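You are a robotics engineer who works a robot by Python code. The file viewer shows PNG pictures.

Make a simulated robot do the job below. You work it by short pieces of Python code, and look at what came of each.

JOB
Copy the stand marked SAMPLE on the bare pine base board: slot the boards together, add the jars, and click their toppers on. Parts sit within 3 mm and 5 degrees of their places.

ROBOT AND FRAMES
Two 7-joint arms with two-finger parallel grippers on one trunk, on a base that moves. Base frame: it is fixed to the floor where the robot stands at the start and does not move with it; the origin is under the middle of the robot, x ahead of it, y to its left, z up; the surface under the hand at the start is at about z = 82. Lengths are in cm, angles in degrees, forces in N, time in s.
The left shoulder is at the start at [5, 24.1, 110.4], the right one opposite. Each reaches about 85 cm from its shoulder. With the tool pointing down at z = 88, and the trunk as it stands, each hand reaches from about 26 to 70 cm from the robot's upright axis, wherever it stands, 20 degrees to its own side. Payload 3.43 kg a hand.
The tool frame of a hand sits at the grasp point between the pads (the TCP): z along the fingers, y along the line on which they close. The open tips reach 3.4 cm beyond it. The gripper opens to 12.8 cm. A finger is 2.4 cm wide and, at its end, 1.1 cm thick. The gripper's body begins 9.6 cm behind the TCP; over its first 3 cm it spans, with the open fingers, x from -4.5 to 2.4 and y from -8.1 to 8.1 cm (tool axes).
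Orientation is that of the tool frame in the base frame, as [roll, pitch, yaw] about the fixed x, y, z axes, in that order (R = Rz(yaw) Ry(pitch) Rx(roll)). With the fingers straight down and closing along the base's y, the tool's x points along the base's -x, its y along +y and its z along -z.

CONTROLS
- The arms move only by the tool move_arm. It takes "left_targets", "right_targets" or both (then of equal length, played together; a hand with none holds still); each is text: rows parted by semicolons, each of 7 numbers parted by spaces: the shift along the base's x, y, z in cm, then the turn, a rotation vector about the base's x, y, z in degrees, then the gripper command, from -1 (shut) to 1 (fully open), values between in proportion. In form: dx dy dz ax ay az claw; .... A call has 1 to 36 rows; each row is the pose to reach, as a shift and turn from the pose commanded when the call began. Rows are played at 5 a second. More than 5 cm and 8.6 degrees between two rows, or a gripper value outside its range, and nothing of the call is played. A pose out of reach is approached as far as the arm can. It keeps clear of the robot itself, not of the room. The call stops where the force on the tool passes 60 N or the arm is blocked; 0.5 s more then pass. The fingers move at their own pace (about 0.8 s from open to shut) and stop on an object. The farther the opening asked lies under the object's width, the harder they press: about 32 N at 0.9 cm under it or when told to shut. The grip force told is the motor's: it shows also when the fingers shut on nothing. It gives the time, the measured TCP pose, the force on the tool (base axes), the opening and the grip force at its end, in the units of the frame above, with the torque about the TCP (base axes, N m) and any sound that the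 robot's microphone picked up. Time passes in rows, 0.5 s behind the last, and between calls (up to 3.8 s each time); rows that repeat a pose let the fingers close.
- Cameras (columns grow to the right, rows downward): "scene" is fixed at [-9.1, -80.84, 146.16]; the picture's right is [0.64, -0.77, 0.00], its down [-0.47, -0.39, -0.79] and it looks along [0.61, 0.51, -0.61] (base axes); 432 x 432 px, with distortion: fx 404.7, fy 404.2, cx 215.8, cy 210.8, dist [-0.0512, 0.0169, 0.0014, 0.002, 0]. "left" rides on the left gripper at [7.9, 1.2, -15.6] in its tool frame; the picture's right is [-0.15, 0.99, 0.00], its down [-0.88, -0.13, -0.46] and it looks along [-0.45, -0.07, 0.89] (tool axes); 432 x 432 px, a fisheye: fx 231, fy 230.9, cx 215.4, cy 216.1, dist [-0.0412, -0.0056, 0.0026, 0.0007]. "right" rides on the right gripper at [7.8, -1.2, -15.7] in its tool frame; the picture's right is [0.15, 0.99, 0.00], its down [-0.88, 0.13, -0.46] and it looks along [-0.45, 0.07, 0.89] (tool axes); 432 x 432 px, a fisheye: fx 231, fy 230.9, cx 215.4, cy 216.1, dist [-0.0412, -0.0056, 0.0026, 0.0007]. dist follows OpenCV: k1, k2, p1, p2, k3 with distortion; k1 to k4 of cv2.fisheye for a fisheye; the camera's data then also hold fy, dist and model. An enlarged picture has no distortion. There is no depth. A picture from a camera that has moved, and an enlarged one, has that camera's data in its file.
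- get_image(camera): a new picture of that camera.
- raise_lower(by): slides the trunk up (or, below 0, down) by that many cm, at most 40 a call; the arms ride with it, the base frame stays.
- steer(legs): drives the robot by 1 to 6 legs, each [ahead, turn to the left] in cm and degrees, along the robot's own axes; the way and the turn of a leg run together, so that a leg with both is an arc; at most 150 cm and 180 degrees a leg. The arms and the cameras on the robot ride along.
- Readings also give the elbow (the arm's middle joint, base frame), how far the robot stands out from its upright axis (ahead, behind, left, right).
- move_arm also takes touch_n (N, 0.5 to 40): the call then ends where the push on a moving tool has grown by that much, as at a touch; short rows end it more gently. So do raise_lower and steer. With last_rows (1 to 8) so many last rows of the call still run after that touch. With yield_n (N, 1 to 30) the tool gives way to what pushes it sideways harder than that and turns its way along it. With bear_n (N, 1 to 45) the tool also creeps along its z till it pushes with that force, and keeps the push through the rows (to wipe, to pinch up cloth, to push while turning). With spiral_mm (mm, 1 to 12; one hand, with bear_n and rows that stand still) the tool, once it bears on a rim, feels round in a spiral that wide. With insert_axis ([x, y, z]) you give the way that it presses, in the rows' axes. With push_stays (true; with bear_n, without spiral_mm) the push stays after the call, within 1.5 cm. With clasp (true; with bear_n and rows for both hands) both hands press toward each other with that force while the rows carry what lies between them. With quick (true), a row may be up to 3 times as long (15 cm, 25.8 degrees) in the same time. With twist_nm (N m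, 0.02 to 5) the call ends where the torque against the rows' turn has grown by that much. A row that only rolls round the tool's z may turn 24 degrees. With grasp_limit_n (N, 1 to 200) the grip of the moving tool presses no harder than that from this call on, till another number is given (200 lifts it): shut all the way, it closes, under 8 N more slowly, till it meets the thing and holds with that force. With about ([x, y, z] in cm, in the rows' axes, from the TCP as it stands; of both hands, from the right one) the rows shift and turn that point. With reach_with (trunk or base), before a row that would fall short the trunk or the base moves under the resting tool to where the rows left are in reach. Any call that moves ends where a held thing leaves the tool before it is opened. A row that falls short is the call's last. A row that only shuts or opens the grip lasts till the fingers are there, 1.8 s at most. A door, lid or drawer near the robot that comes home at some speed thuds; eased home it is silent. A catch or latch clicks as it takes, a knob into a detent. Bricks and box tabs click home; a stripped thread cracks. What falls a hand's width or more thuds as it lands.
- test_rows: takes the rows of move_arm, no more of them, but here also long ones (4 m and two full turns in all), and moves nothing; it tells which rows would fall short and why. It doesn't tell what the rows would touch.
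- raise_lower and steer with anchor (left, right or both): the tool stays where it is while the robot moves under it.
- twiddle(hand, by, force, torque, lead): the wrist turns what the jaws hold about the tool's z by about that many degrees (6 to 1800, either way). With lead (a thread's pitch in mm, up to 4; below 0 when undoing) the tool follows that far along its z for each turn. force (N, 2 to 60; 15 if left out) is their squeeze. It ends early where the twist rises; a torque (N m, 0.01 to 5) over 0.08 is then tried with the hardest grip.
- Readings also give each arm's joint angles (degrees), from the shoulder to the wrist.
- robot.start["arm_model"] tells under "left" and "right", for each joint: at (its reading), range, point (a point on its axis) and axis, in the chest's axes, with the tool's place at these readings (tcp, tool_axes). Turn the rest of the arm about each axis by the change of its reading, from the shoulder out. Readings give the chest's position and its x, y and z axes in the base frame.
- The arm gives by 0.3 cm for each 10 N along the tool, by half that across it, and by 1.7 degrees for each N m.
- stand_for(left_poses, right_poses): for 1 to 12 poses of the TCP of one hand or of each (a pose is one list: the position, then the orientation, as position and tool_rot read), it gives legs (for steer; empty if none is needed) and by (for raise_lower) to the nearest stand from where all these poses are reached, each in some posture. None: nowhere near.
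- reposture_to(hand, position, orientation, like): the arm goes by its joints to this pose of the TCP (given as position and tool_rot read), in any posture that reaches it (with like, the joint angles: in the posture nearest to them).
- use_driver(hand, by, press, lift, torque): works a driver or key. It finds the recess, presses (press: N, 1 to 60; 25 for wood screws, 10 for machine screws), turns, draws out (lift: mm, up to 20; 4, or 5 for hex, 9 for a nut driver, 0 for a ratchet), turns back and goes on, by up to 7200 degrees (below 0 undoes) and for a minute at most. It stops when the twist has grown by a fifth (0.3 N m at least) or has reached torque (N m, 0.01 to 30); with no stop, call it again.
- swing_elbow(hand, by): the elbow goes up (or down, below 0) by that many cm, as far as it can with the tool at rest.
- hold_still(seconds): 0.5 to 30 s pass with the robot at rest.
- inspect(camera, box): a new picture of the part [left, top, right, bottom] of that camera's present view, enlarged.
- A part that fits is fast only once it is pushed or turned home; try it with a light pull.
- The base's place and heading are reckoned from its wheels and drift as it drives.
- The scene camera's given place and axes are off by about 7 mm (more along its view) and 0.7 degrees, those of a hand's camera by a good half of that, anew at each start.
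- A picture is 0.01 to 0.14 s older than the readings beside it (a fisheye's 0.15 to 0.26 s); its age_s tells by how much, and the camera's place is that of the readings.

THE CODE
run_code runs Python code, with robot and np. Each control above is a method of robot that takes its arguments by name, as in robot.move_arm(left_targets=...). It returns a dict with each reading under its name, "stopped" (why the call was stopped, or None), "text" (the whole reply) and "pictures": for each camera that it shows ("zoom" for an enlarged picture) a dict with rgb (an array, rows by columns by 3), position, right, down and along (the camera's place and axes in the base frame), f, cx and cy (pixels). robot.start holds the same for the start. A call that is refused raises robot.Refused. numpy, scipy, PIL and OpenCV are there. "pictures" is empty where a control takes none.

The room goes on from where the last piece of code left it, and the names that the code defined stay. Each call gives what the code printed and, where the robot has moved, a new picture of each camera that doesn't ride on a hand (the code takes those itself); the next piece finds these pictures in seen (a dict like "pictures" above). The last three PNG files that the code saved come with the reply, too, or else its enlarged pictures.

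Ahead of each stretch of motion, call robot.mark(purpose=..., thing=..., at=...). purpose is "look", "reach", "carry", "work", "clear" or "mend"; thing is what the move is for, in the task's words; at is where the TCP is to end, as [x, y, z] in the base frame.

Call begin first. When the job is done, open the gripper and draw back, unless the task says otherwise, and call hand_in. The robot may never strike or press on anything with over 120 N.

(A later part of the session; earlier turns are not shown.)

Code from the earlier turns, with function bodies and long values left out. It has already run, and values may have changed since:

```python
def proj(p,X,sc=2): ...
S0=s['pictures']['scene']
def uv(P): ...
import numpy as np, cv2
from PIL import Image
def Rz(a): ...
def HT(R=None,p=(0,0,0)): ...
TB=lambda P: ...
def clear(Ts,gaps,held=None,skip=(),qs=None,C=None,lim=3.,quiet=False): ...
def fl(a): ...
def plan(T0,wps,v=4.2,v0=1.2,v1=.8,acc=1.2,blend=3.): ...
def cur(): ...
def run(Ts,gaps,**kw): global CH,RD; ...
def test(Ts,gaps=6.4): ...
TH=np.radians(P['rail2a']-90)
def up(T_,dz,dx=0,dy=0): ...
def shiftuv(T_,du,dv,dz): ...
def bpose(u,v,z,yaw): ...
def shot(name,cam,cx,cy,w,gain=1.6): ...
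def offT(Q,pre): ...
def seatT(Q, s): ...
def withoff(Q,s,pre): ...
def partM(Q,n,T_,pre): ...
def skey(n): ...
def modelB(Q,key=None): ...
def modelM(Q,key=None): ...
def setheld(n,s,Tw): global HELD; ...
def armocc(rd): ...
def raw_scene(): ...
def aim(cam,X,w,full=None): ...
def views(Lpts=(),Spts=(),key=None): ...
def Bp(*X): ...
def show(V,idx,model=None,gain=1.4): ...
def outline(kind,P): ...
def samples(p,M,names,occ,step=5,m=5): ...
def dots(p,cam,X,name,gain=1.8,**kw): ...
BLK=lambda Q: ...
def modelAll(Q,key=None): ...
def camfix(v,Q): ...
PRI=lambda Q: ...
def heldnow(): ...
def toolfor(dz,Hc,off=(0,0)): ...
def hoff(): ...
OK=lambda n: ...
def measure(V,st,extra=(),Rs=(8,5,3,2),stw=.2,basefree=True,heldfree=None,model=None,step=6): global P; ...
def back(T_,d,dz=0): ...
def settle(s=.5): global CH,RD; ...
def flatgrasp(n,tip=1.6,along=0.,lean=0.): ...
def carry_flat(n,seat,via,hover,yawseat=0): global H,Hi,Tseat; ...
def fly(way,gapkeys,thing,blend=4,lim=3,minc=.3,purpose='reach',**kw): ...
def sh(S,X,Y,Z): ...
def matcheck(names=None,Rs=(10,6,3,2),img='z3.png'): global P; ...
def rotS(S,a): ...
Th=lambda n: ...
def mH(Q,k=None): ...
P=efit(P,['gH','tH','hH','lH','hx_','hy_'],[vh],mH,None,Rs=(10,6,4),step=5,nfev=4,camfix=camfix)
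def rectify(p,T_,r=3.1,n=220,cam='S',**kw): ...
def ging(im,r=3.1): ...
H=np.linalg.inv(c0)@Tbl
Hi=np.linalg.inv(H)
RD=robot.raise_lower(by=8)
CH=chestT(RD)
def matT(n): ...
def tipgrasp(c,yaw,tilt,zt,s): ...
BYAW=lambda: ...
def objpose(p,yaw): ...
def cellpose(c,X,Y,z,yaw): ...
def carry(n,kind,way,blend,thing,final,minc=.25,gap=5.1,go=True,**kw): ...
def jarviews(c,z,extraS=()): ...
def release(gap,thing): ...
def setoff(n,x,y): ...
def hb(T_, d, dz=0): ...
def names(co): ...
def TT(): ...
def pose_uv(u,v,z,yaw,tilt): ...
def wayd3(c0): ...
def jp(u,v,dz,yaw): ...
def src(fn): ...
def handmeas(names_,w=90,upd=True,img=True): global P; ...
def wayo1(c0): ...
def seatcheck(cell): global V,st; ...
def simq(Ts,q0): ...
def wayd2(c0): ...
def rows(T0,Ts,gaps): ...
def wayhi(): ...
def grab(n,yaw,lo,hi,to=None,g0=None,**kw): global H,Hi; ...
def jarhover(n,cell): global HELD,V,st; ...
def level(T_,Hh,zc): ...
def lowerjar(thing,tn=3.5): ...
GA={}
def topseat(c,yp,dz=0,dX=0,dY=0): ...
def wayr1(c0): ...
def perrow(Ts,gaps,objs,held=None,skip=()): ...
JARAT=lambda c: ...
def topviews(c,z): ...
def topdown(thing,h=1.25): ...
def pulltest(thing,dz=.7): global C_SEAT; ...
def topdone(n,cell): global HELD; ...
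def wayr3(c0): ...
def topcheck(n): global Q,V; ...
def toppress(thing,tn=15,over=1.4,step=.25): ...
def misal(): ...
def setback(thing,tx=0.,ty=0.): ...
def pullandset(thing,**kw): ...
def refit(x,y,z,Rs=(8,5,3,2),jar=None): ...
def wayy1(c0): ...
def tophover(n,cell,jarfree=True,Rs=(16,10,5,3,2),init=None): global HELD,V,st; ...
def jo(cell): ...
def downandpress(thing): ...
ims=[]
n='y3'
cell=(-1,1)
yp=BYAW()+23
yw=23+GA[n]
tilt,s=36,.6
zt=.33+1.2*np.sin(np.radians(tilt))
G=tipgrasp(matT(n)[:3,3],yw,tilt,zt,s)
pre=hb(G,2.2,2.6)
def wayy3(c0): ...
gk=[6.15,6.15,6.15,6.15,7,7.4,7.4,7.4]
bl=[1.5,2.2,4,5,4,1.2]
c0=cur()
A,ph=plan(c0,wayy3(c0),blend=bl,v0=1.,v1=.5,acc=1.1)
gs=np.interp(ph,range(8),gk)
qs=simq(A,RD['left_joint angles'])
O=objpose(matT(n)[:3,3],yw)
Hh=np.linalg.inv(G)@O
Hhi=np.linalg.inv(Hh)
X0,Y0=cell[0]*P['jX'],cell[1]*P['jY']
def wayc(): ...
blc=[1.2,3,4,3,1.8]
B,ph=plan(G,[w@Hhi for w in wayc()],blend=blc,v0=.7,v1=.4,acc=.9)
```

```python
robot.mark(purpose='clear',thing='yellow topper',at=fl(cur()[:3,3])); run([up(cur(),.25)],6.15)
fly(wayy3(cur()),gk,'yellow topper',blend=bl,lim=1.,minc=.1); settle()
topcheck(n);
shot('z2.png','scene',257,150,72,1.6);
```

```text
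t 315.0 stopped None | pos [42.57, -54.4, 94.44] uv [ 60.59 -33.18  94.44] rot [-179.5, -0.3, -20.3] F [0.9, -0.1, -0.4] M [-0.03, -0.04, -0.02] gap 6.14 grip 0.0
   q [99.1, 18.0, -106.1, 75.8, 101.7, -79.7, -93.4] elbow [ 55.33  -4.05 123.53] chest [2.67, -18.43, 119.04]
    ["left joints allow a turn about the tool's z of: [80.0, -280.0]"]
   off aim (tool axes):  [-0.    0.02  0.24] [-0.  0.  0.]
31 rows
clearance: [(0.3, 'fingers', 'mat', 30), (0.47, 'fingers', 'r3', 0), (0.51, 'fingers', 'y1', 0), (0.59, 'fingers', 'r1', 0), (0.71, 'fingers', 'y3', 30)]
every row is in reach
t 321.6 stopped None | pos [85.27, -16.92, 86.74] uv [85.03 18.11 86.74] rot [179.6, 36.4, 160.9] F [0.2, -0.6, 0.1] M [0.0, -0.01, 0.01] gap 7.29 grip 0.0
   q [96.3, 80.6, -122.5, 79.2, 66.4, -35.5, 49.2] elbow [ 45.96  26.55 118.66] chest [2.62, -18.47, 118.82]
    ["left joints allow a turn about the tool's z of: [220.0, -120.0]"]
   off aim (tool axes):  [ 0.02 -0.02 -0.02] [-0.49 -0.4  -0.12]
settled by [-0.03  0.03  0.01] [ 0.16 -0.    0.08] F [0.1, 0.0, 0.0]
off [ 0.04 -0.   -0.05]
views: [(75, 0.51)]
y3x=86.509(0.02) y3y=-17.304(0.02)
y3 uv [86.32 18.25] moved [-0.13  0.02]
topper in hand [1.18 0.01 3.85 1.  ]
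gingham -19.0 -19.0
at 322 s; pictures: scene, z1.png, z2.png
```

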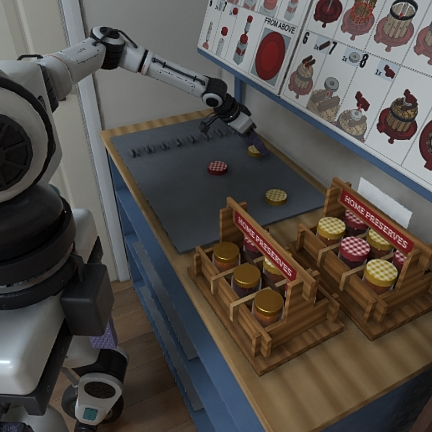

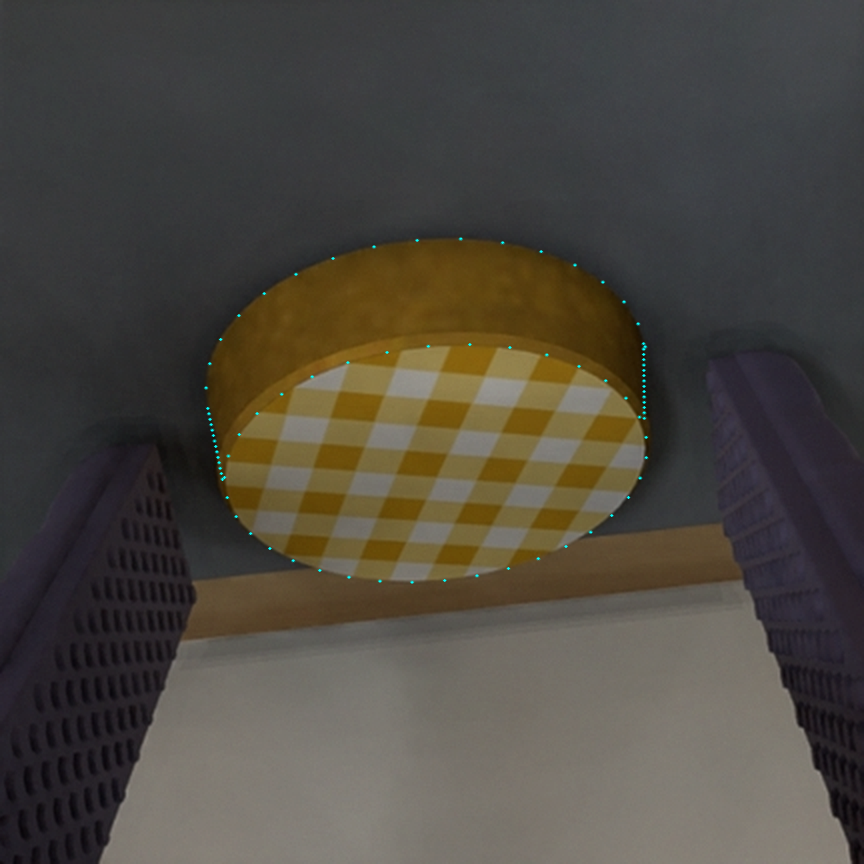

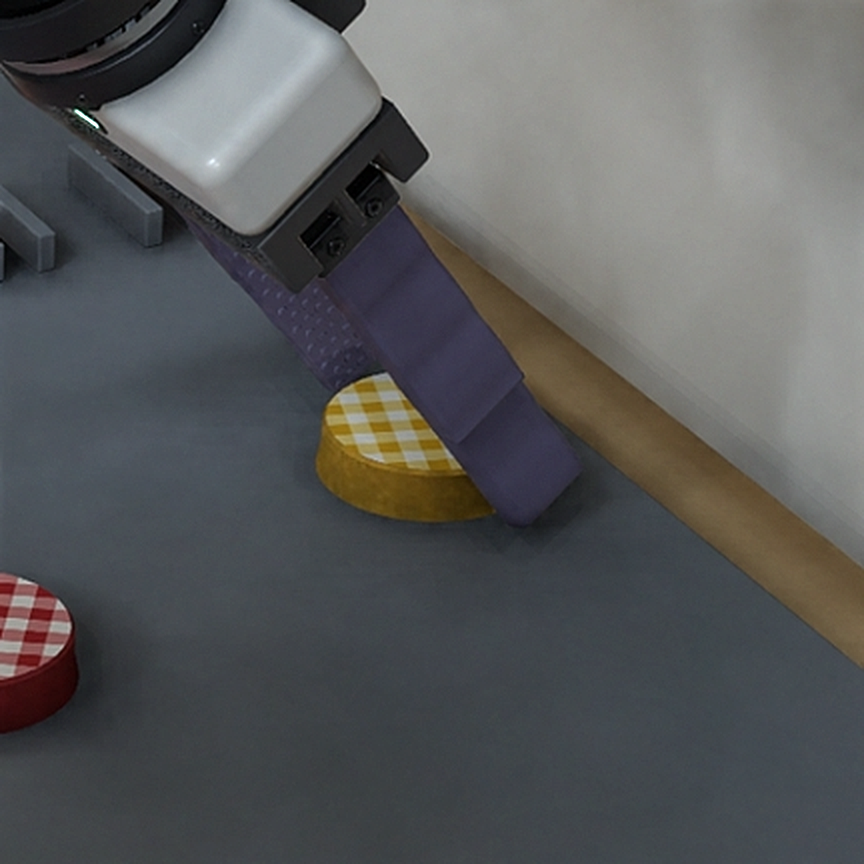

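```python
robot.mark(purpose='reach',thing='yellow topper',at=fl(cur()[:3,3]))
O=grab(n,yw,5.4,6.0); gp=RD['left_finger_gap']
final=topseat(cell,yp); way=wayc(); way[-1]=cellpose(cell,X0-.7,Y0-.05,10.0,yp)
B,ph=plan(cur(),[w@Hi for w in way],blend=blc,v0=.7,v1=.4,acc=.9); pr=perrow(B,gp,['end2','sign','end1','r1','o1'],held=('top',H),skip=[n]); p2=perrow(B,gp,['ledge','sheets','sample'],held=('top',H),skip=[n])
assert p2.min()>2 and pr[:-2].min()>1.2
carry(n,'top',way,blc,'yellow topper',final,gap=gp)
tophover(n,cell)
```

```text
t 323.1 stopped None | pos [85.24, -16.89, 86.75] uv [84.99 18.13 86.75] rot [179.7, 36.3, 160.9] F [-1.0, -0.5, 0.1] M [0.0, 0.05, 0.02] gap 5.65 grip 32.0
   q [96.4, 80.7, -122.5, 79.3, 66.2, -35.6, 49.3] elbow [ 45.6   26.71 118.5 ] chest [2.62, -18.46, 118.82]
    ["left joints allow a turn about the tool's z of: [220.0, -120.0]"]
   off aim (tool axes):  [ 0.  0. -0.] [-0.06  0.1  -0.08]
part in hand [ 1.17 -0.    3.85] centred by -0.006958811616351492
['end2', 'sign', 'end1', 'r1', 'o1'] [9, 9, 9, 9, 9, 9, 9, 9, 9, 7.33, 4.48, 3.87, 2.47, 2.15, 1.65, 2.31, 2.4, 2.07, 0.98, 0.6]
['ledge', 'sheets', 'sample'] [4.18, 3.74, 4.41, 6.04, 7.82, 9, 9, 9, 9, 9, 9, 9, 9, 9, 9, 9, 9, 9, 9, 9]
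20 rows
clearance: [(0.6, 'held', 'end2', 18), (0.82, 'fingers', 'sign', 18), (1.01, 'fingers', 'end2', 18), (1.15, 'held', 'sign', 18), (2.1, 'held', 'o1', 18), (2.27, 'held', 'mat', 0), (2.42, 'fingers', 'o1', 18)]
at the seat clearance: [(0.45, 'fingers', 'end2', 0), (0.61, 'fingers', 'd3', 0), (0.62, 'fingers', 'o1', 0), (1.2, 'fingers', 'div1', 0)]
every row is in reach
t 327.5 stopped None | pos [36.33, -44.75, 97.44] uv [ 51.04 -26.78  97.44] rot [179.8, 36.4, -176.9] F [0.0, -0.9, 0.3] M [-0.01, -0.03, -0.01] gap 5.65 grip 32.1
   q [111.4, 5.8, -114.6, 109.5, 87.4, -95.3, 153.4] elbow [ 51.9   -9.84 129.51] chest [2.66, -18.41, 119.06]
    ["left joints allow a turn about the tool's z of: [320.0, -20.0]"]
   off aim (tool axes):  [-0.11  0.02  0.13] [ 0.05 -0.1  -0.07]
settled by [-0.02 -0.01  0.03] [ 0.1 -0.  -0. ] F [-0.2, 0.3, 0.4]
by arm [-0.56  0.01  3.04] [-0.  0.  1.] jar was -0.07 -0.01
views: [(673, 0.41), (1099, 0.25), (412, 0.23), (1143, 0.27), (755, 0.32), (1082, 0.33), (772, 0.32), (652, 0.26)]
Hx=-0.558(0.03) Hy=0.053(0.02) Hz=3.022(0.03) st50tx=-0.056(0.03) st50ty=-0.065(0.02) st50tz=0.104(0.02) st50rx=0.052(0.06) st50ry=0.093(0.06) st50rz=-0.038(0.04) bxx=39.089(0.00) byy=-53.008(0.00) ba=-20.139(0.02) o_o1x=-0.036(0.01) o_o1y=-0.035(0.01)
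at 328 s; pictures: scene, z1.png, z2.png
```

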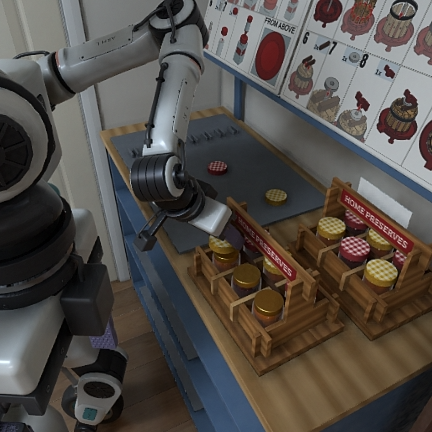

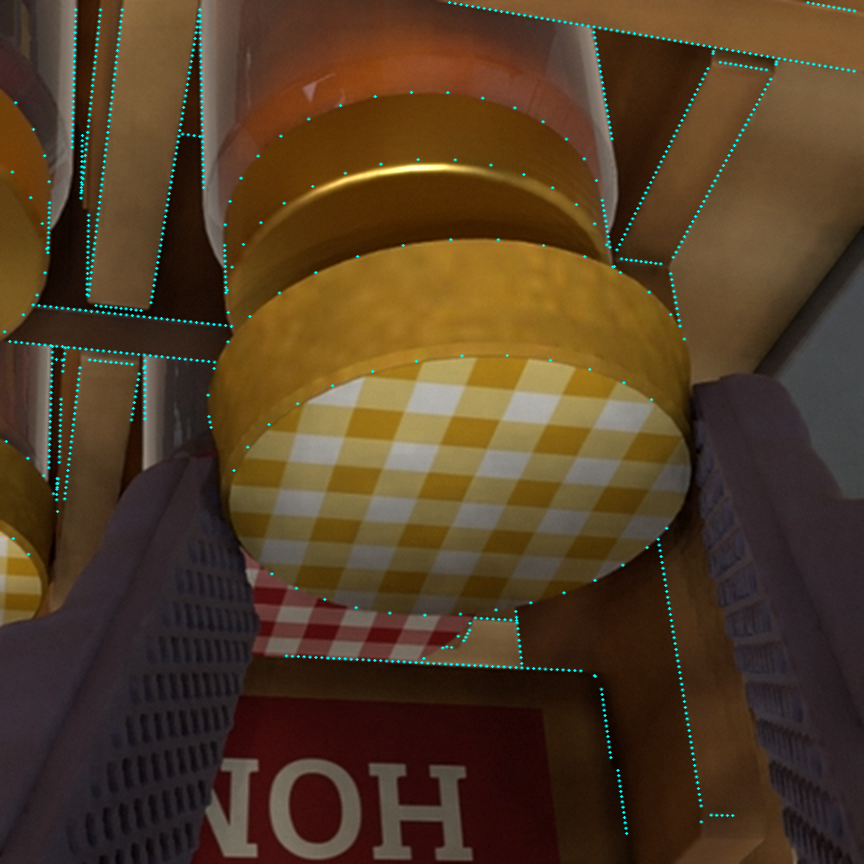

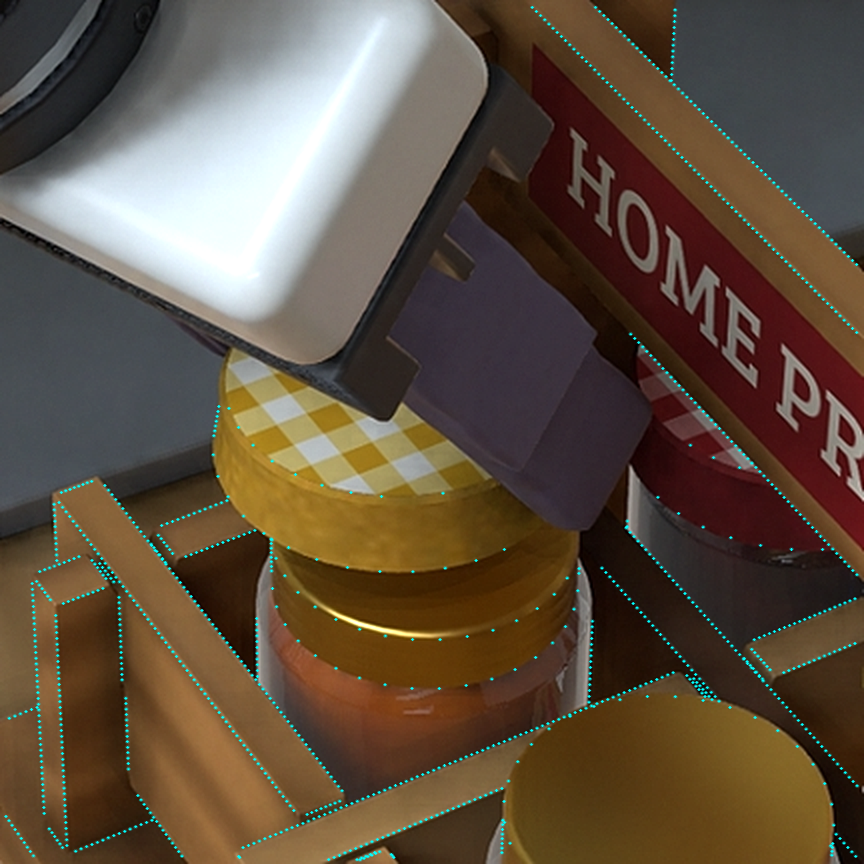

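```python
downandpress('yellow topper')
```

```text
clearance: [(0.36, 'fingers', 'end2', 1), (0.41, 'held', 'end2', 0), (0.61, 'fingers', 'sign', 0)]
t 328.9 stopped None | pos [36.79, -44.98, 95.83] uv [ 51.56 -26.81  95.83] rot [180.0, 36.5, -176.9] F [1.3, 0.3, -0.1] M [0.0, 0.02, -0.01] gap 5.65 grip 32.2
   q [109.5, 5.4, -116.2, 108.6, 85.1, -94.1, 153.7] elbow [ 52.27  -9.53 128.48] chest [2.65, -18.4, 119.06]
    ["left joints allow a turn about the tool's z of: [320.0, -20.0]"]
   off aim (tool axes):  [-0.07  0.04 -0.05] [ 0.1 -0.1 -0. ]
settled by [-0.01 -0.01  0.  ] [-0.16  0.1  -0.08] F [0.5, 0.3, 0.3]
by arm [-0.04 -0.04  1.4 ] [-0.  0.  1.] jar was -0.04 -0.03
views: [(751, 0.3), (1061, 0.27), (399, 0.26), (1098, 0.27), (786, 0.31), (1048, 0.33), (740, 0.31), (651, 0.27)]
Hx=-0.043(0.03) Hy=-0.063(0.02) Hz=1.298(0.03) st51tx=0.110(0.03) st51ty=0.040(0.02) st51tz=0.067(0.01) st51rx=0.046(0.05) st51ry=-0.080(0.06) st51rz=-0.054(0.04) bxx=39.089(0.00) byy=-53.008(0.00) ba=-20.138(0.02) o_o1x=-0.043(0.02) o_o1y=-0.043(0.01)
misalignment 0.02
t 331.9 stopped stopped in row 10 (left hand): the force on the tool changed by as much as was asked; the commanded pose now lies on the row's line, as far along as the tool got | pos [36.75, -45.07, 94.48] uv [ 51.56 -26.91  94.48] rot [179.6, 36.6, -177.1] F [-0.9, 1.4, 3.3] M [0.04, -0.1, 0.01] gap 5.65 grip 31.8
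   q [108.7, 4.3, -117.8, 107.9, 84.6, -92.9, 154.3] elbow [ 52.   -10.38 128.3 ] chest [2.54, -18.39, 118.87]
    ["left joints allow a turn about the tool's z of: [320.0, -20.0]", 'heard: snap', "stopped in row 10 (left hand): the force on the tool changed by as much as was asked; the commanded pose now lies on the row's line, as far along as the tool got"]
   off aim (tool axes):  [-0.71 -0.09 -1.03] [-0.12 -0.2   0.24]
rows 11 went -1.35 of -1.3
SNAP True
by arm [-0.04 -0.11  0.05] [-0. -0.  1.] jar was -0.04 -0.04
views: [(709, 0.28), (997, 0.32), (398, 0.28), (1041, 0.3), (806, 0.34), (1009, 0.34), (701, 0.32), (650, 0.3)]
Hx=-0.070(0.03) Hy=-0.085(0.02) Hz=0.060(0.03) st52tx=-0.071(0.02) st52ty=0.154(0.02) st52tz=0.189(0.01) st52rx=0.024(0.05) st52ry=-0.022(0.06) st52rz=-0.048(0.04) bxx=39.089(0.00) byy=-53.010(0.00) ba=-20.145(0.02) o_o1x=-0.074(0.03) o_o1y=-0.088(0.02)
at 332 s; pictures: scene, z1.png, z2.png
```

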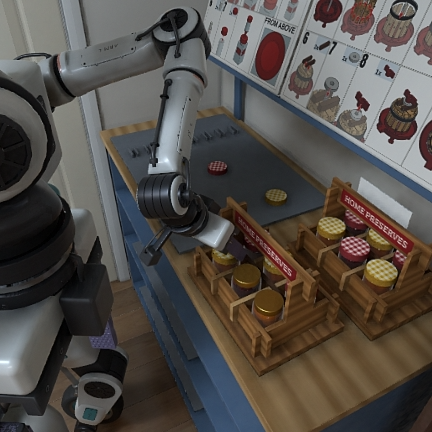

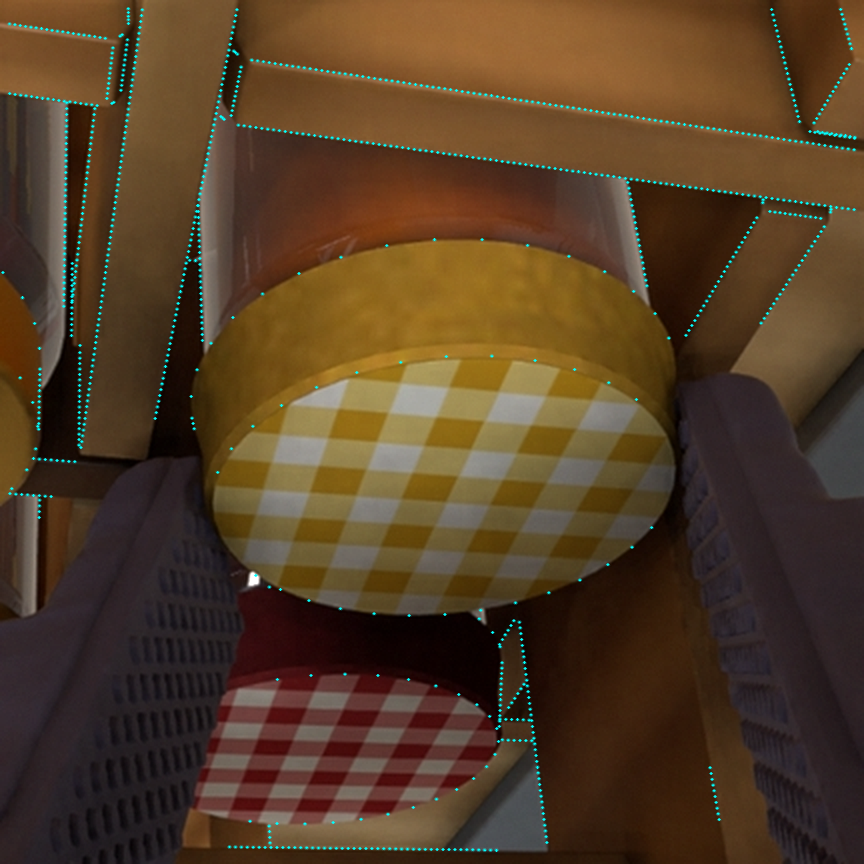

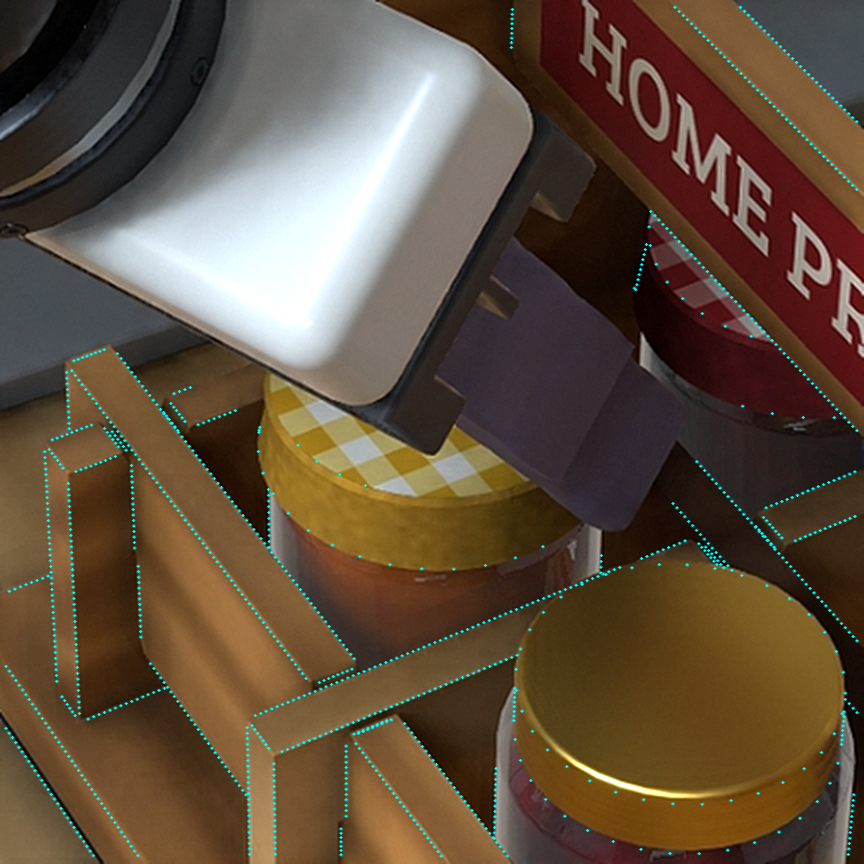

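```python
def setback(thing,tx=0.,ty=0.):
    c0=cur(); d=np.linalg.inv(TB(P))[:3,:3]@(c0-C_SEAT)[:3,3]
    dx,dy,z=tx-P['Hx'],ty-P['Hy'],d[2]
    dx,dy=[a*.8 if abs(a)>.05 else 0. for a in (dx,dy)]
    robot.mark(purpose='work',thing=thing,at=fl(sh(c0,dx,dy,-z)[:3,3]))
    run([sh(c0,dx,dy,-.3),sh(c0,dx,dy,-.55),sh(c0,dx,dy,-.68)],0)
    print('shifted',round(dx,2),round(dy,2),'dz vs seat',round((cur()-C_SEAT)[2,3],2))
print('FAST',pullandset('yellow topper'))
tophover(n,cell,Rs=(14,9,5,3,2),init=(0,0,0))
```

```text
t 332.9 stopped None | pos [36.8, -45.1, 95.06] uv [ 51.61 -26.91  95.06] rot [179.5, 36.4, -177.1] F [-0.3, 1.3, -1.9] M [0.01, 0.04, -0.04] gap 5.65 grip 31.9
   q [109.3, 5.0, -117.2, 108.3, 85.2, -93.2, 153.8] elbow [ 52.29 -10.08 128.6 ] chest [2.58, -18.41, 118.88]
    ["left joints allow a turn about the tool's z of: [320.0, -20.0]"]
   off aim (tool axes):  [ 0.03 -0.03  0.12] [-0.1  0.2  0. ]
{'left_mean force': [-0.08, -0.09, -2.1], 'right_mean force': [-0.01, -0.33, 0.3]} rose 0.58
t 333.8 stopped None | pos [36.94, -44.98, 94.52] uv [ 51.69 -26.75  94.52] rot [179.9, 36.6, -177.2] F [-0.4, -1.0, 0.5] M [-0.08, -0.06, -0.03] gap 5.65 grip 32.2
   q [108.7, 4.8, -117.8, 108.4, 84.3, -92.9, 154.4] elbow [ 51.94 -10.17 128.05] chest [2.55, -18.41, 118.89]
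    ["left joints allow a turn about the tool's z of: [320.0, -20.0]"]
   off aim (tool axes):  [-0.14  0.07 -0.07] [ 0.46 -0.2   0.08]
shifted 0.06 0.07 dz vs seat 0.04
FAST True
by arm [0.12 0.02 0.09] [-0.01  0.    1.  ] jar was -0.07 -0.09
views: [(720, 0.27), (1021, 0.3), (405, 0.3), (1043, 0.29), (808, 0.32), (1019, 0.34), (708, 0.31), (650, 0.3)]
Hx=0.013(0.03) Hy=0.015(0.02) Hz=0.081(0.03) st53tx=-0.192(0.02) st53ty=0.178(0.02) st53tz=0.171(0.01) st53rx=0.195(0.05) st53ry=0.026(0.06) st53rz=0.021(0.04) bxx=39.089(0.00) byy=-53.010(0.00) ba=-20.146(0.02) o_o1x=0.010(0.03) o_o1y=0.009(0.01)
at 334 s; pictures: scene, z1.png, z2.png
```

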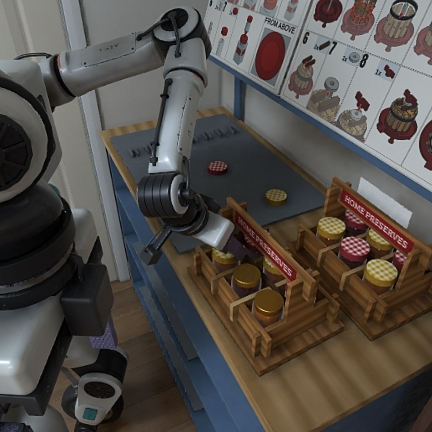

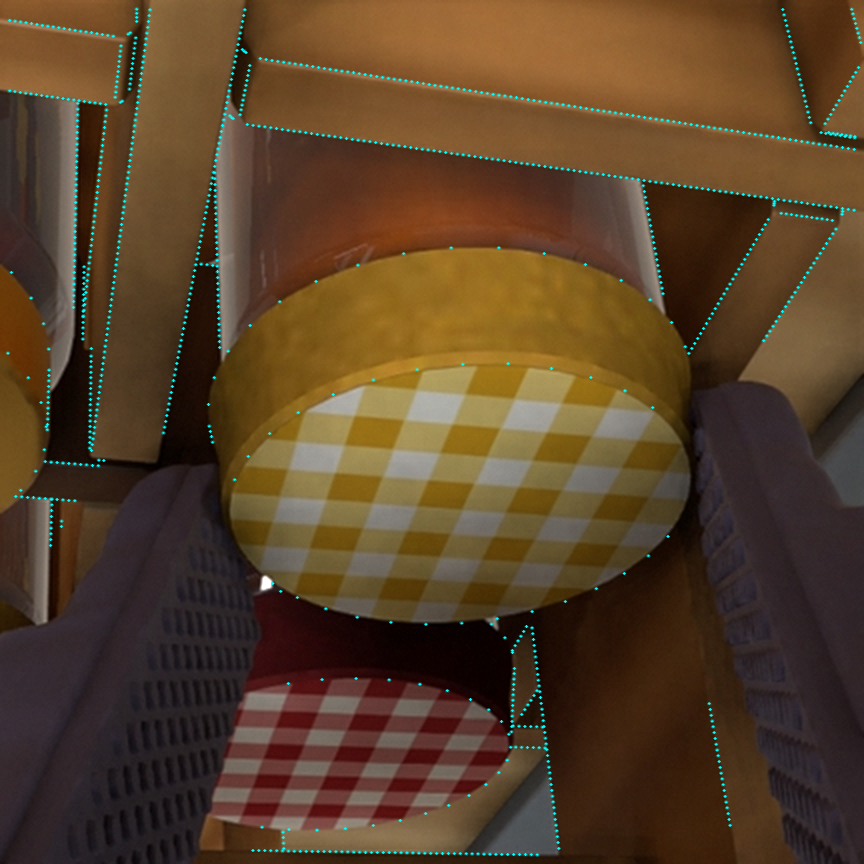

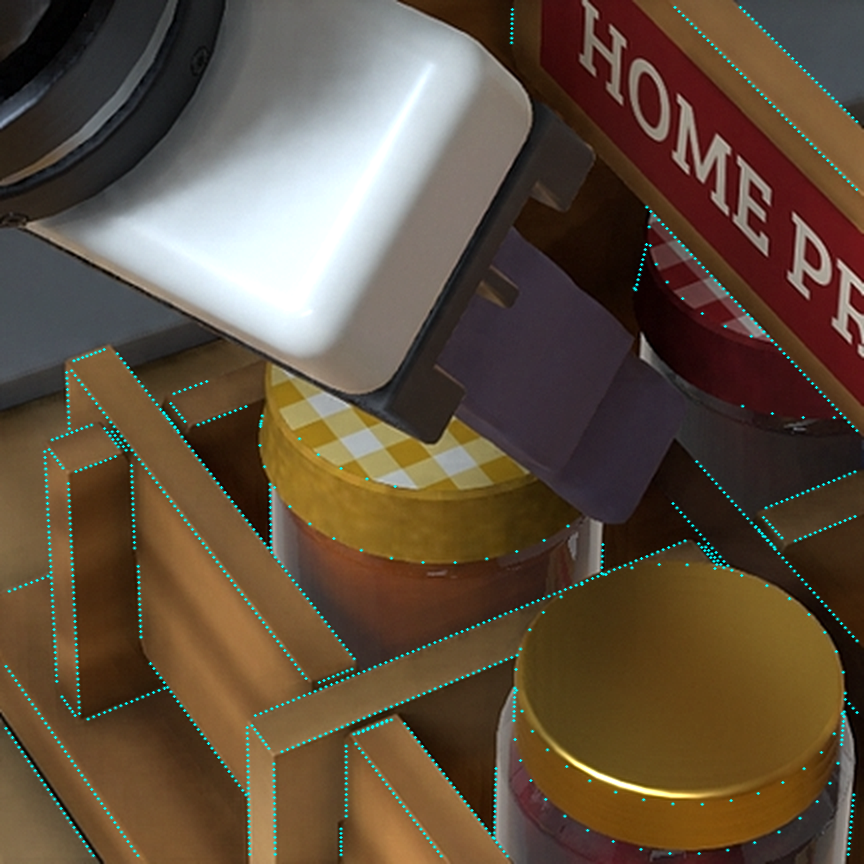

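```python
topdone(n,cell)
n='y2'; cell=(-1,-1); yp=BYAW()-24; yw=-24+GA[n]; tilt,s=17,.3; zt=.33+1.2*np.sin(np.radians(tilt))
matcheck(['y2','r2'],img=None)
G=tipgrasp(matT(n)[:3,3],yw,tilt,zt,s); pre=hb(G,1.5,3.2)
def wayy2(c0): return [back(c0,2.2,.8),pose_uv(48.2,-23.5,97.8,25,27),pose_uv(53,-12,97,23,18),pre,G]
gk=[6.3,6.3,6.3,6.6,7.4,7.4]; bl=[1.3,2.5,4,1.6]
c0=cur(); A,ph=plan(c0,wayy2(c0),blend=bl,v0=1.,v1=.5,acc=1.1); gs=np.interp(ph,range(6),gk); print(len(A))
qs=simq(A,RD['left_joint angles']); print(clear(A,gs,lim=4,qs=list(qs[:,:7]),C=CH,quiet=True)); r_=test(A)
pr=perrow(A,gs,['end2','sign','y3','r1']); p2=perrow(A,gs,['ledge','sheets','sample'])
if 'every row' in r_['text'] and pr[1:].min()>1.2 and p2.min()>2.5:
    release(6.3,'yellow topper')
    fly(wayy2(cur()),gk,'yellow topper',blend=bl,lim=1.,minc=.05); settle()
    topcheck(n)
```

```text
{'y2': ([78.07, -5.93], 0.01), 'r2': ([70.64, 14.35], 0.0)}
15
[(0.21, 'fingers', 'end2', 3), (0.31, 'fingers', 'mat', 14), (0.38, 'fingers', 'y3', 0), (0.71, 'fingers', 'y2', 14), (0.97, 'fingers', 'd3', 0), (1.01, 'fingers', 'o1', 0), (1.04, 'fingers', 'sign', 4), (1.32, 'fingers', 'table', 14), (2.59, 'fingers', 'div1', 0), (2.74, 'fingers', 'rail1', 0), (3.15, 'fingers', 'r1', 0), (3.46, 'fingers', 'y1', 0), (3.48, 'fingers', 'spine', 0), (3.52, 'body', 'ledge', 12), (3.77, 'fingers', 'd2', 0), (3.79, 'forearm', 'ledge', 14), (3.8, 'wrist', 'ledge', 14), (3.89, 'forearm', 'sheets', 14), (3.9, 'wrist', 'sheets', 14), (3.95, 'body', 'sign', 7)]
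every row is in reach
['end2', 'sign', 'y3', 'r1'] [0.38, 1.58, 1.99, 0.21, 0.85, 2.58, 3.43, 3.95, 5.35, 7.48, 7.95, 9, 9, 9, 9]
['ledge', 'sheets', 'sample'] [9, 9, 9, 9, 9, 9, 9, 9, 9, 9, 8.35, 5.17, 3.52, 4.22, 3.8]
at 334 s; pictures: scene, 1019_zoom.png, 1020_zoom.png
```

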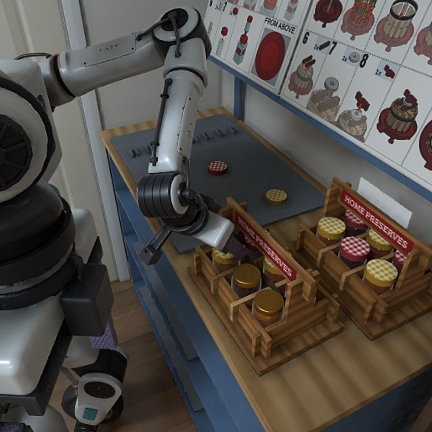

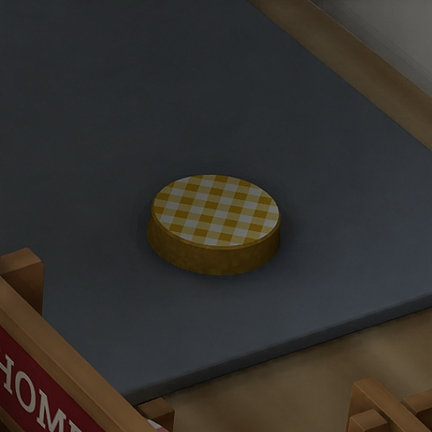

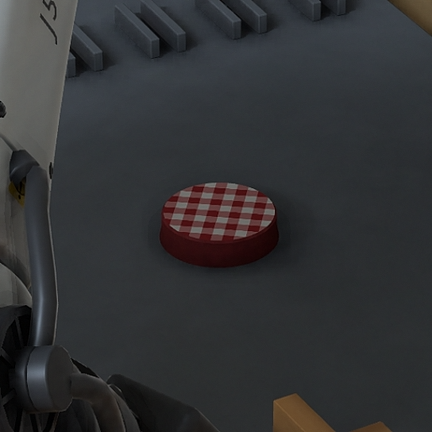

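```python
def wayy2(c0): return [back(c0,2.6,.8),pose_uv(46.6,-25.5,97.8,25,25),pose_uv(47.8,-16.5,97.5,23,17),pose_uv(60,-9,95.5,22,17),pre,G]
gk=[6.3,6.3,6.3,6.3,7,7.4,7.4]; bl=[1.3,2,3,4,1.6]
c0=cur(); A,ph=plan(c0,wayy2(c0),blend=bl,v0=1.,v1=.5,acc=1.1); gs=np.interp(ph,range(7),gk); print(len(A))
qs=simq(A,RD['left_joint angles']); print(clear(A,gs,lim=4,qs=list(qs[:,:7]),C=CH,quiet=True)); r_=test(A); print(qs[:,3].max())
pr=perrow(A,gs,['end2','sign','y3','r1']); p2=perrow(A,gs,['ledge','sheets','sample'])
if 'every row' in r_['text'] and pr[1:].min()>1.3 and p2.min()>2.5:
    release(6.3,'yellow topper')
    fly(wayy2(cur()),gk,'yellow topper',blend=bl,lim=1.,minc=.05); settle()
    topcheck(n)
```

```text
16
[(0.31, 'fingers', 'mat', 15), (0.4, 'fingers', 'y3', 0), (0.71, 'fingers', 'y2', 15), (0.95, 'fingers', 'end2', 0), (0.96, 'fingers', 'd3', 0), (1.03, 'fingers', 'o1', 0), (1.29, 'fingers', 'sign', 0), (1.32, 'fingers', 'table', 15), (2.61, 'fingers', 'div1', 0), (2.75, 'fingers', 'rail1', 0), (3.19, 'fingers', 'r1', 0), (3.48, 'fingers', 'y1', 0), (3.51, 'body', 'ledge', 13), (3.51, 'fingers', 'spine', 0), (3.79, 'forearm', 'ledge', 15), (3.8, 'wrist', 'ledge', 15), (3.81, 'fingers', 'd2', 0), (3.89, 'forearm', 'sheets', 15), (3.9, 'wrist', 'sheets', 15)]
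every row is in reach
133.360835244613
['end2', 'sign', 'y3', 'r1'] [0.4, 1.77, 2.25, 2.38, 2.14, 2.58, 2.58, 3.15, 4.73, 6.01, 7.99, 8.55, 9, 9, 9, 9]
['ledge', 'sheets', 'sample'] [9, 9, 9, 9, 9, 9, 9, 9, 9, 9, 9, 8.48, 5.27, 3.51, 4.23, 3.8]
t 334.8 stopped None | pos [36.86, -44.97, 94.38] uv [ 51.62 -26.77  94.38] rot [179.9, 36.6, -177.2] F [0.4, -0.2, 1.1] M [0.02, -0.01, -0.01] gap 6.27 grip 0.1
   q [108.6, 4.7, -117.9, 108.3, 84.2, -92.8, 154.4] elbow [ 52.14 -10.23 127.95] chest [2.57, -18.4, 118.88]
    ["left joints allow a turn about the tool's z of: [320.0, -20.0]"]
   off aim (tool axes):  [0.15 0.01 0.07] [-0. -0. -0.]
16 rows
clearance: [(0.31, 'fingers', 'mat', 15), (0.34, 'fingers', 'y3', 0), (0.71, 'fingers', 'y2', 15), (0.83, 'fingers', 'd3', 0), (0.96, 'fingers', 'o1', 0)]
every row is in reach
t 339.0 stopped None | pos [68.73, -36.32, 87.05] uv [77.49 -6.24 87.05] rot [179.6, 16.5, 178.3] F [0.0, 0.5, -0.2] M [0.02, -0.01, -0.02] gap 7.38 grip 0.0
   q [98.7, 50.9, -121.1, 83.6, 80.8, -64.7, 86.4] elbow [ 54.72  13.47 121.21] chest [2.71, -18.48, 118.94]
    ["left joints allow a turn about the tool's z of: [260.0, -80.0]"]
   off aim (tool axes):  [-0.08 -0.08 -0.15] [-0.41  0.5  -0.04]
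settled by [0.01 0.01 0.01] [-0.  0. -0.] F [0.2, -0.3, -0.3]
off [-0.1  -0.07 -0.15]
views: [(68, 0.37)]
y2x=69.211(0.02) y2y=-36.247(0.02)
y2 uv [77.9  -5.99] moved [-0.17 -0.06]
topper in hand [0.72 0.05 4.07 1.  ]
gingham -44.5 45.5
at 340 s; pictures: scene, z1.png
```

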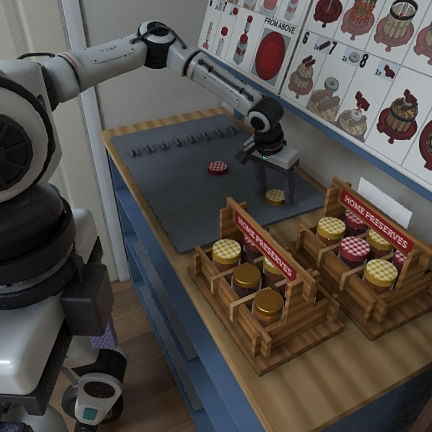

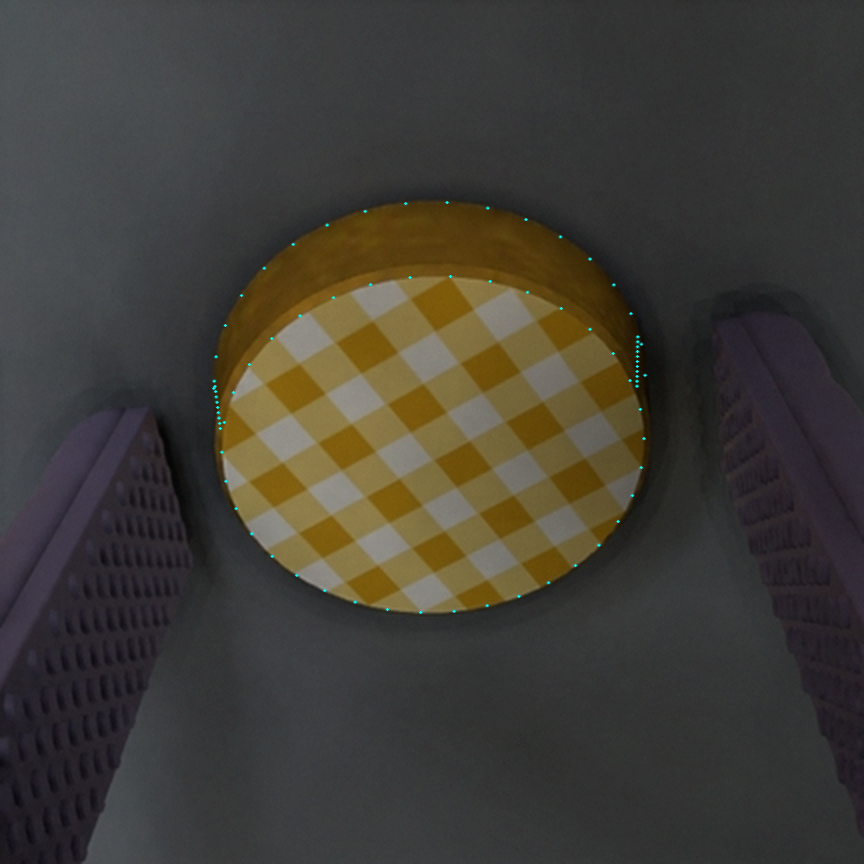

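```python
G=tipgrasp(matT(n)[:3,3],yw,tilt,zt,s); G2=cur().copy(); G2[:3,3]+=(G-cur())[:3,3]*.75
robot.mark(purpose='reach',thing='yellow topper',at=fl(G[:3,3]))
O=grab(n,yw,5.4,6.0,to=G2,g0=6.6); gp=RD['left_finger_gap']
X0,Y0=cell[0]*P['jX'],cell[1]*P['jY']; final=topseat(cell,yp)
way=[jp(76,-6.2,3.2,yw),jp(60,-10.5,10.3,yw-5),cellpose(cell,-8.2,16,10.3,10),cellpose(cell,-8.2,8,10.3,-2),cellpose(cell,X0-1.7,Y0+1.3,10.2,yp),cellpose(cell,X0-.6,Y0+.05,10.0,yp)]; blc=[1.8,4,3,3,1]
B,ph=plan(cur(),[w@Hi for w in way],blend=blc,v0=.7,v1=.4,acc=.9); pr=perrow(B,gp,['end2','sign','end1','y3','r1'],held=('top',H),skip=[n]); p2=perrow(B,gp,['ledge','sheets','sample'],held=('top',H),skip=[n])
assert p2.min()>2 and pr[:-2].min()>1.2
carry(n,'top',way,blc,'yellow topper',final,gap=gp)
tophover(n,cell)
```

```text
t 340.7 stopped None | pos [68.52, -36.22, 86.83] uv [77.25 -6.23 86.83] rot [179.7, 16.5, 178.3] F [0.7, 0.3, 0.1] M [0.01, 0.01, -0.02] gap 5.7 grip 31.5
   q [98.6, 51.0, -121.0, 84.0, 80.6, -64.7, 86.8] elbow [ 54.45  13.42 120.91] chest [2.71, -18.48, 118.94]
    ["left joints allow a turn about the tool's z of: [260.0, -80.0]"]
   off aim (tool axes):  [0.08 0.02 0.08] [ 0.1 -0.   0. ]
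part in hand [ 0.44 -0.    3.91] centred by 0.023492788912217434
['end2', 'sign', 'end1', 'y3', 'r1'] [9, 9, 9, 8.79, 7.74, 5.99, 4.57, 2.84, 2.09, 2.35, 2.46, 1.94, 1.92, 2.24, 2.81, 2.26, 1.32, 0.58]
['ledge', 'sheets', 'sample'] [4.35, 3.88, 5.44, 8.3, 9, 9, 9, 9, 9, 9, 9, 9, 9, 9, 9, 9, 9, 9]
18 rows
clearance: [(0.58, 'held', 'end1', 16), (1.02, 'fingers', 'sign', 16), (1.05, 'held', 'sign', 16), (1.16, 'fingers', 'end1', 16), (1.92, 'held', 'y3', 11), (2.1, 'held', 'o2', 16), (2.31, 'held', 'd3', 14), (2.32, 'fingers', 'y3', 12), (2.35, 'fingers', 'end2', 8), (2.38, 'held', 'o1', 11)]
at the seat clearance: [(0.47, 'fingers', 'd3', 0), (0.64, 'fingers', 'o2', 0), (0.7, 'fingers', 'end1', 0), (0.94, 'fingers', 'sign', 0), (1.17, 'fingers', 'div2', 0), (1.33, 'fingers', 'rail1', 0)]
every row is in reach
t 344.8 stopped None | pos [32.03, -57.88, 97.79] uv [ 52.28 -40.54  97.79] rot [179.9, 16.9, 135.8] F [0.0, -1.1, -0.2] M [0.01, 0.02, 0.0] gap 5.7 grip 32.2
   q [105.0, 6.8, -105.3, 89.9, 88.1, -76.6, 90.5] elbow [ 52.74  -9.57 126.38] chest [2.63, -18.36, 118.94]
    ["left joints allow a turn about the tool's z of: [260.0, -80.0]"]
   off aim (tool axes):  [-0.02 -0.03 -0.23] [ 0.23 -0.4   0.1 ]
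settled by [ 0.03  0.02 -0.02] [ 0. -0. -0.] F [0.7, -0.3, -0.1]
by arm [-0.62  0.04  3.26] [-0.01  0.01  1.  ] jar was -0.07 -0.03
views: [(540, 0.44), (929, 0.31), (1240, 0.32), (411, 0.33), (724, 0.32), (614, 0.35), (749, 0.27), (653, 0.29)]
Hx=-0.445(0.02) Hy=-0.011(0.02) Hz=3.180(0.03) st54tx=0.019(0.03) st54ty=0.119(0.03) st54tz=0.100(0.02) st54rx=0.022(0.07) st54ry=-0.024(0.06) st54rz=-0.003(0.04) bxx=39.089(0.00) byy=-53.009(0.00) ba=-20.144(0.02) o_o2x=-0.050(0.01) o_o2y=-0.012(0.01)
at 345 s; pictures: scene, z1.png, z2.png
```

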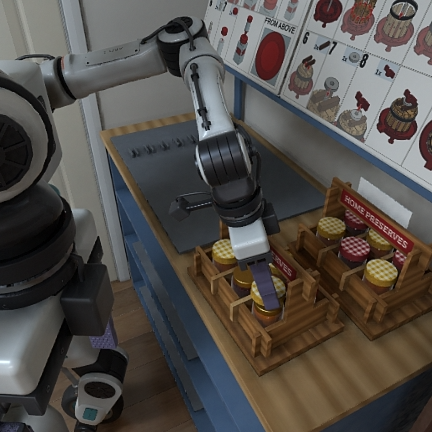

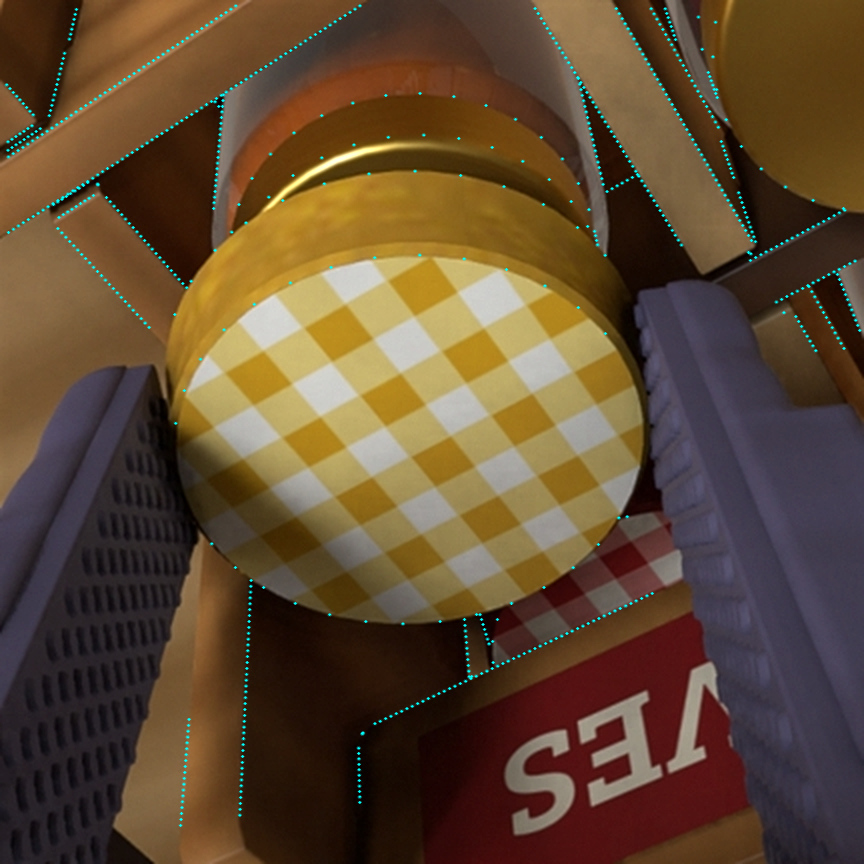

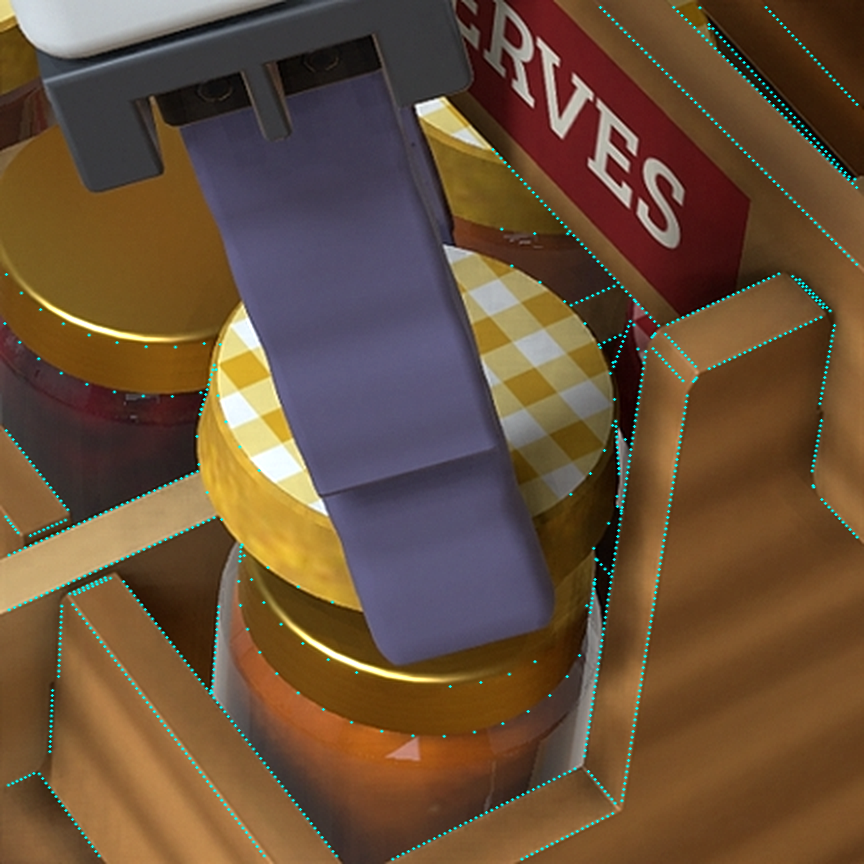

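```python
downandpress('yellow topper')
```

```text
clearance: [(0.4, 'held', 'end1', 1), (0.79, 'fingers', 'end1', 1), (0.95, 'fingers', 'sign', 0)]
t 346.1 stopped None | pos [32.38, -57.87, 95.64] uv [ 52.59 -40.39  95.64] rot [179.9, 16.9, 135.8] F [-0.7, 0.2, 0.7] M [-0.03, -0.01, 0.02] gap 5.7 grip 31.6
   q [103.0, 6.8, -106.6, 89.6, 86.0, -75.2, 90.9] elbow [ 53.34  -9.56 125.53] chest [2.64, -18.37, 118.94]
    ["left joints allow a turn about the tool's z of: [260.0, -80.0]"]
   off aim (tool axes):  [0.19 0.05 0.2 ] [ 0. -0. -0.]
settled by [ 0.04 -0.01 -0.01] [ 0. -0. -0.] F [-0.3, -0.3, 0.1]
by arm [-0.27  0.15  1.12] [-0.01  0.01  1.  ] jar was -0.05 -0.01
views: [(490, 0.38), (889, 0.29), (1142, 0.3), (381, 0.37), (758, 0.29), (574, 0.36), (717, 0.26), (655, 0.29)]
Hx=-0.074(0.02) Hy=0.021(0.01) Hz=1.208(0.03) st55tx=0.069(0.03) st55ty=0.189(0.02) st55tz=0.017(0.02) st55rx=0.069(0.07) st55ry=0.048(0.07) st55rz=-0.021(0.04) bxx=39.091(0.00) byy=-53.005(0.00) ba=-20.148(0.02) o_o2x=-0.056(0.02) o_o2y=-0.013(0.01)
misalignment 0.038
t 349.1 stopped stopped in row 10 (left hand): the force on the tool changed by as much as was asked; the commanded pose now lies on the row's line, as far along as the tool got | pos [32.47, -58.09, 94.55] uv [ 52.76 -40.56  94.55] rot [179.9, 17.0, 135.8] F [-0.3, 0.6, 2.3] M [-0.06, -0.1, 0.03] gap 5.7 grip 32.2
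   q [102.4, 6.3, -108.0, 89.3, 85.4, -73.8, 91.4] elbow [ 53.21 -10.22 124.84] chest [2.61, -18.33, 118.92]
    ["left joints allow a turn about the tool's z of: [260.0, -80.0]", 'heard: snap', "stopped in row 10 (left hand): the force on the tool changed by as much as was asked; the commanded pose now lies on the row's line, as far along as the tool got"]
   off aim (tool axes):  [-0.6  -0.1  -1.41] [ 0.  -0.1 -0. ]
rows 11 went -1.08 of -1.21
SNAP True
by arm [-0.15 -0.04  0.04] [-0.01  0.01  1.  ] jar was -0.06 -0.01
views: [(493, 0.43), (889, 0.31), (1123, 0.26), (376, 0.42), (782, 0.27), (564, 0.32), (694, 0.26), (656, 0.31)]
Hx=-0.027(0.02) Hy=-0.045(0.02) Hz=0.070(0.03) st56tx=-0.006(0.03) st56ty=0.219(0.02) st56tz=0.106(0.02) st56rx=0.203(0.07) st56ry=0.049(0.07) st56rz=0.062(0.04) bxx=39.091(0.00) byy=-53.007(0.00) ba=-20.150(0.02) o_o2x=-0.038(0.02) o_o2y=-0.026(0.01)
at 349 s; pictures: scene, z1.png, z2.png
```

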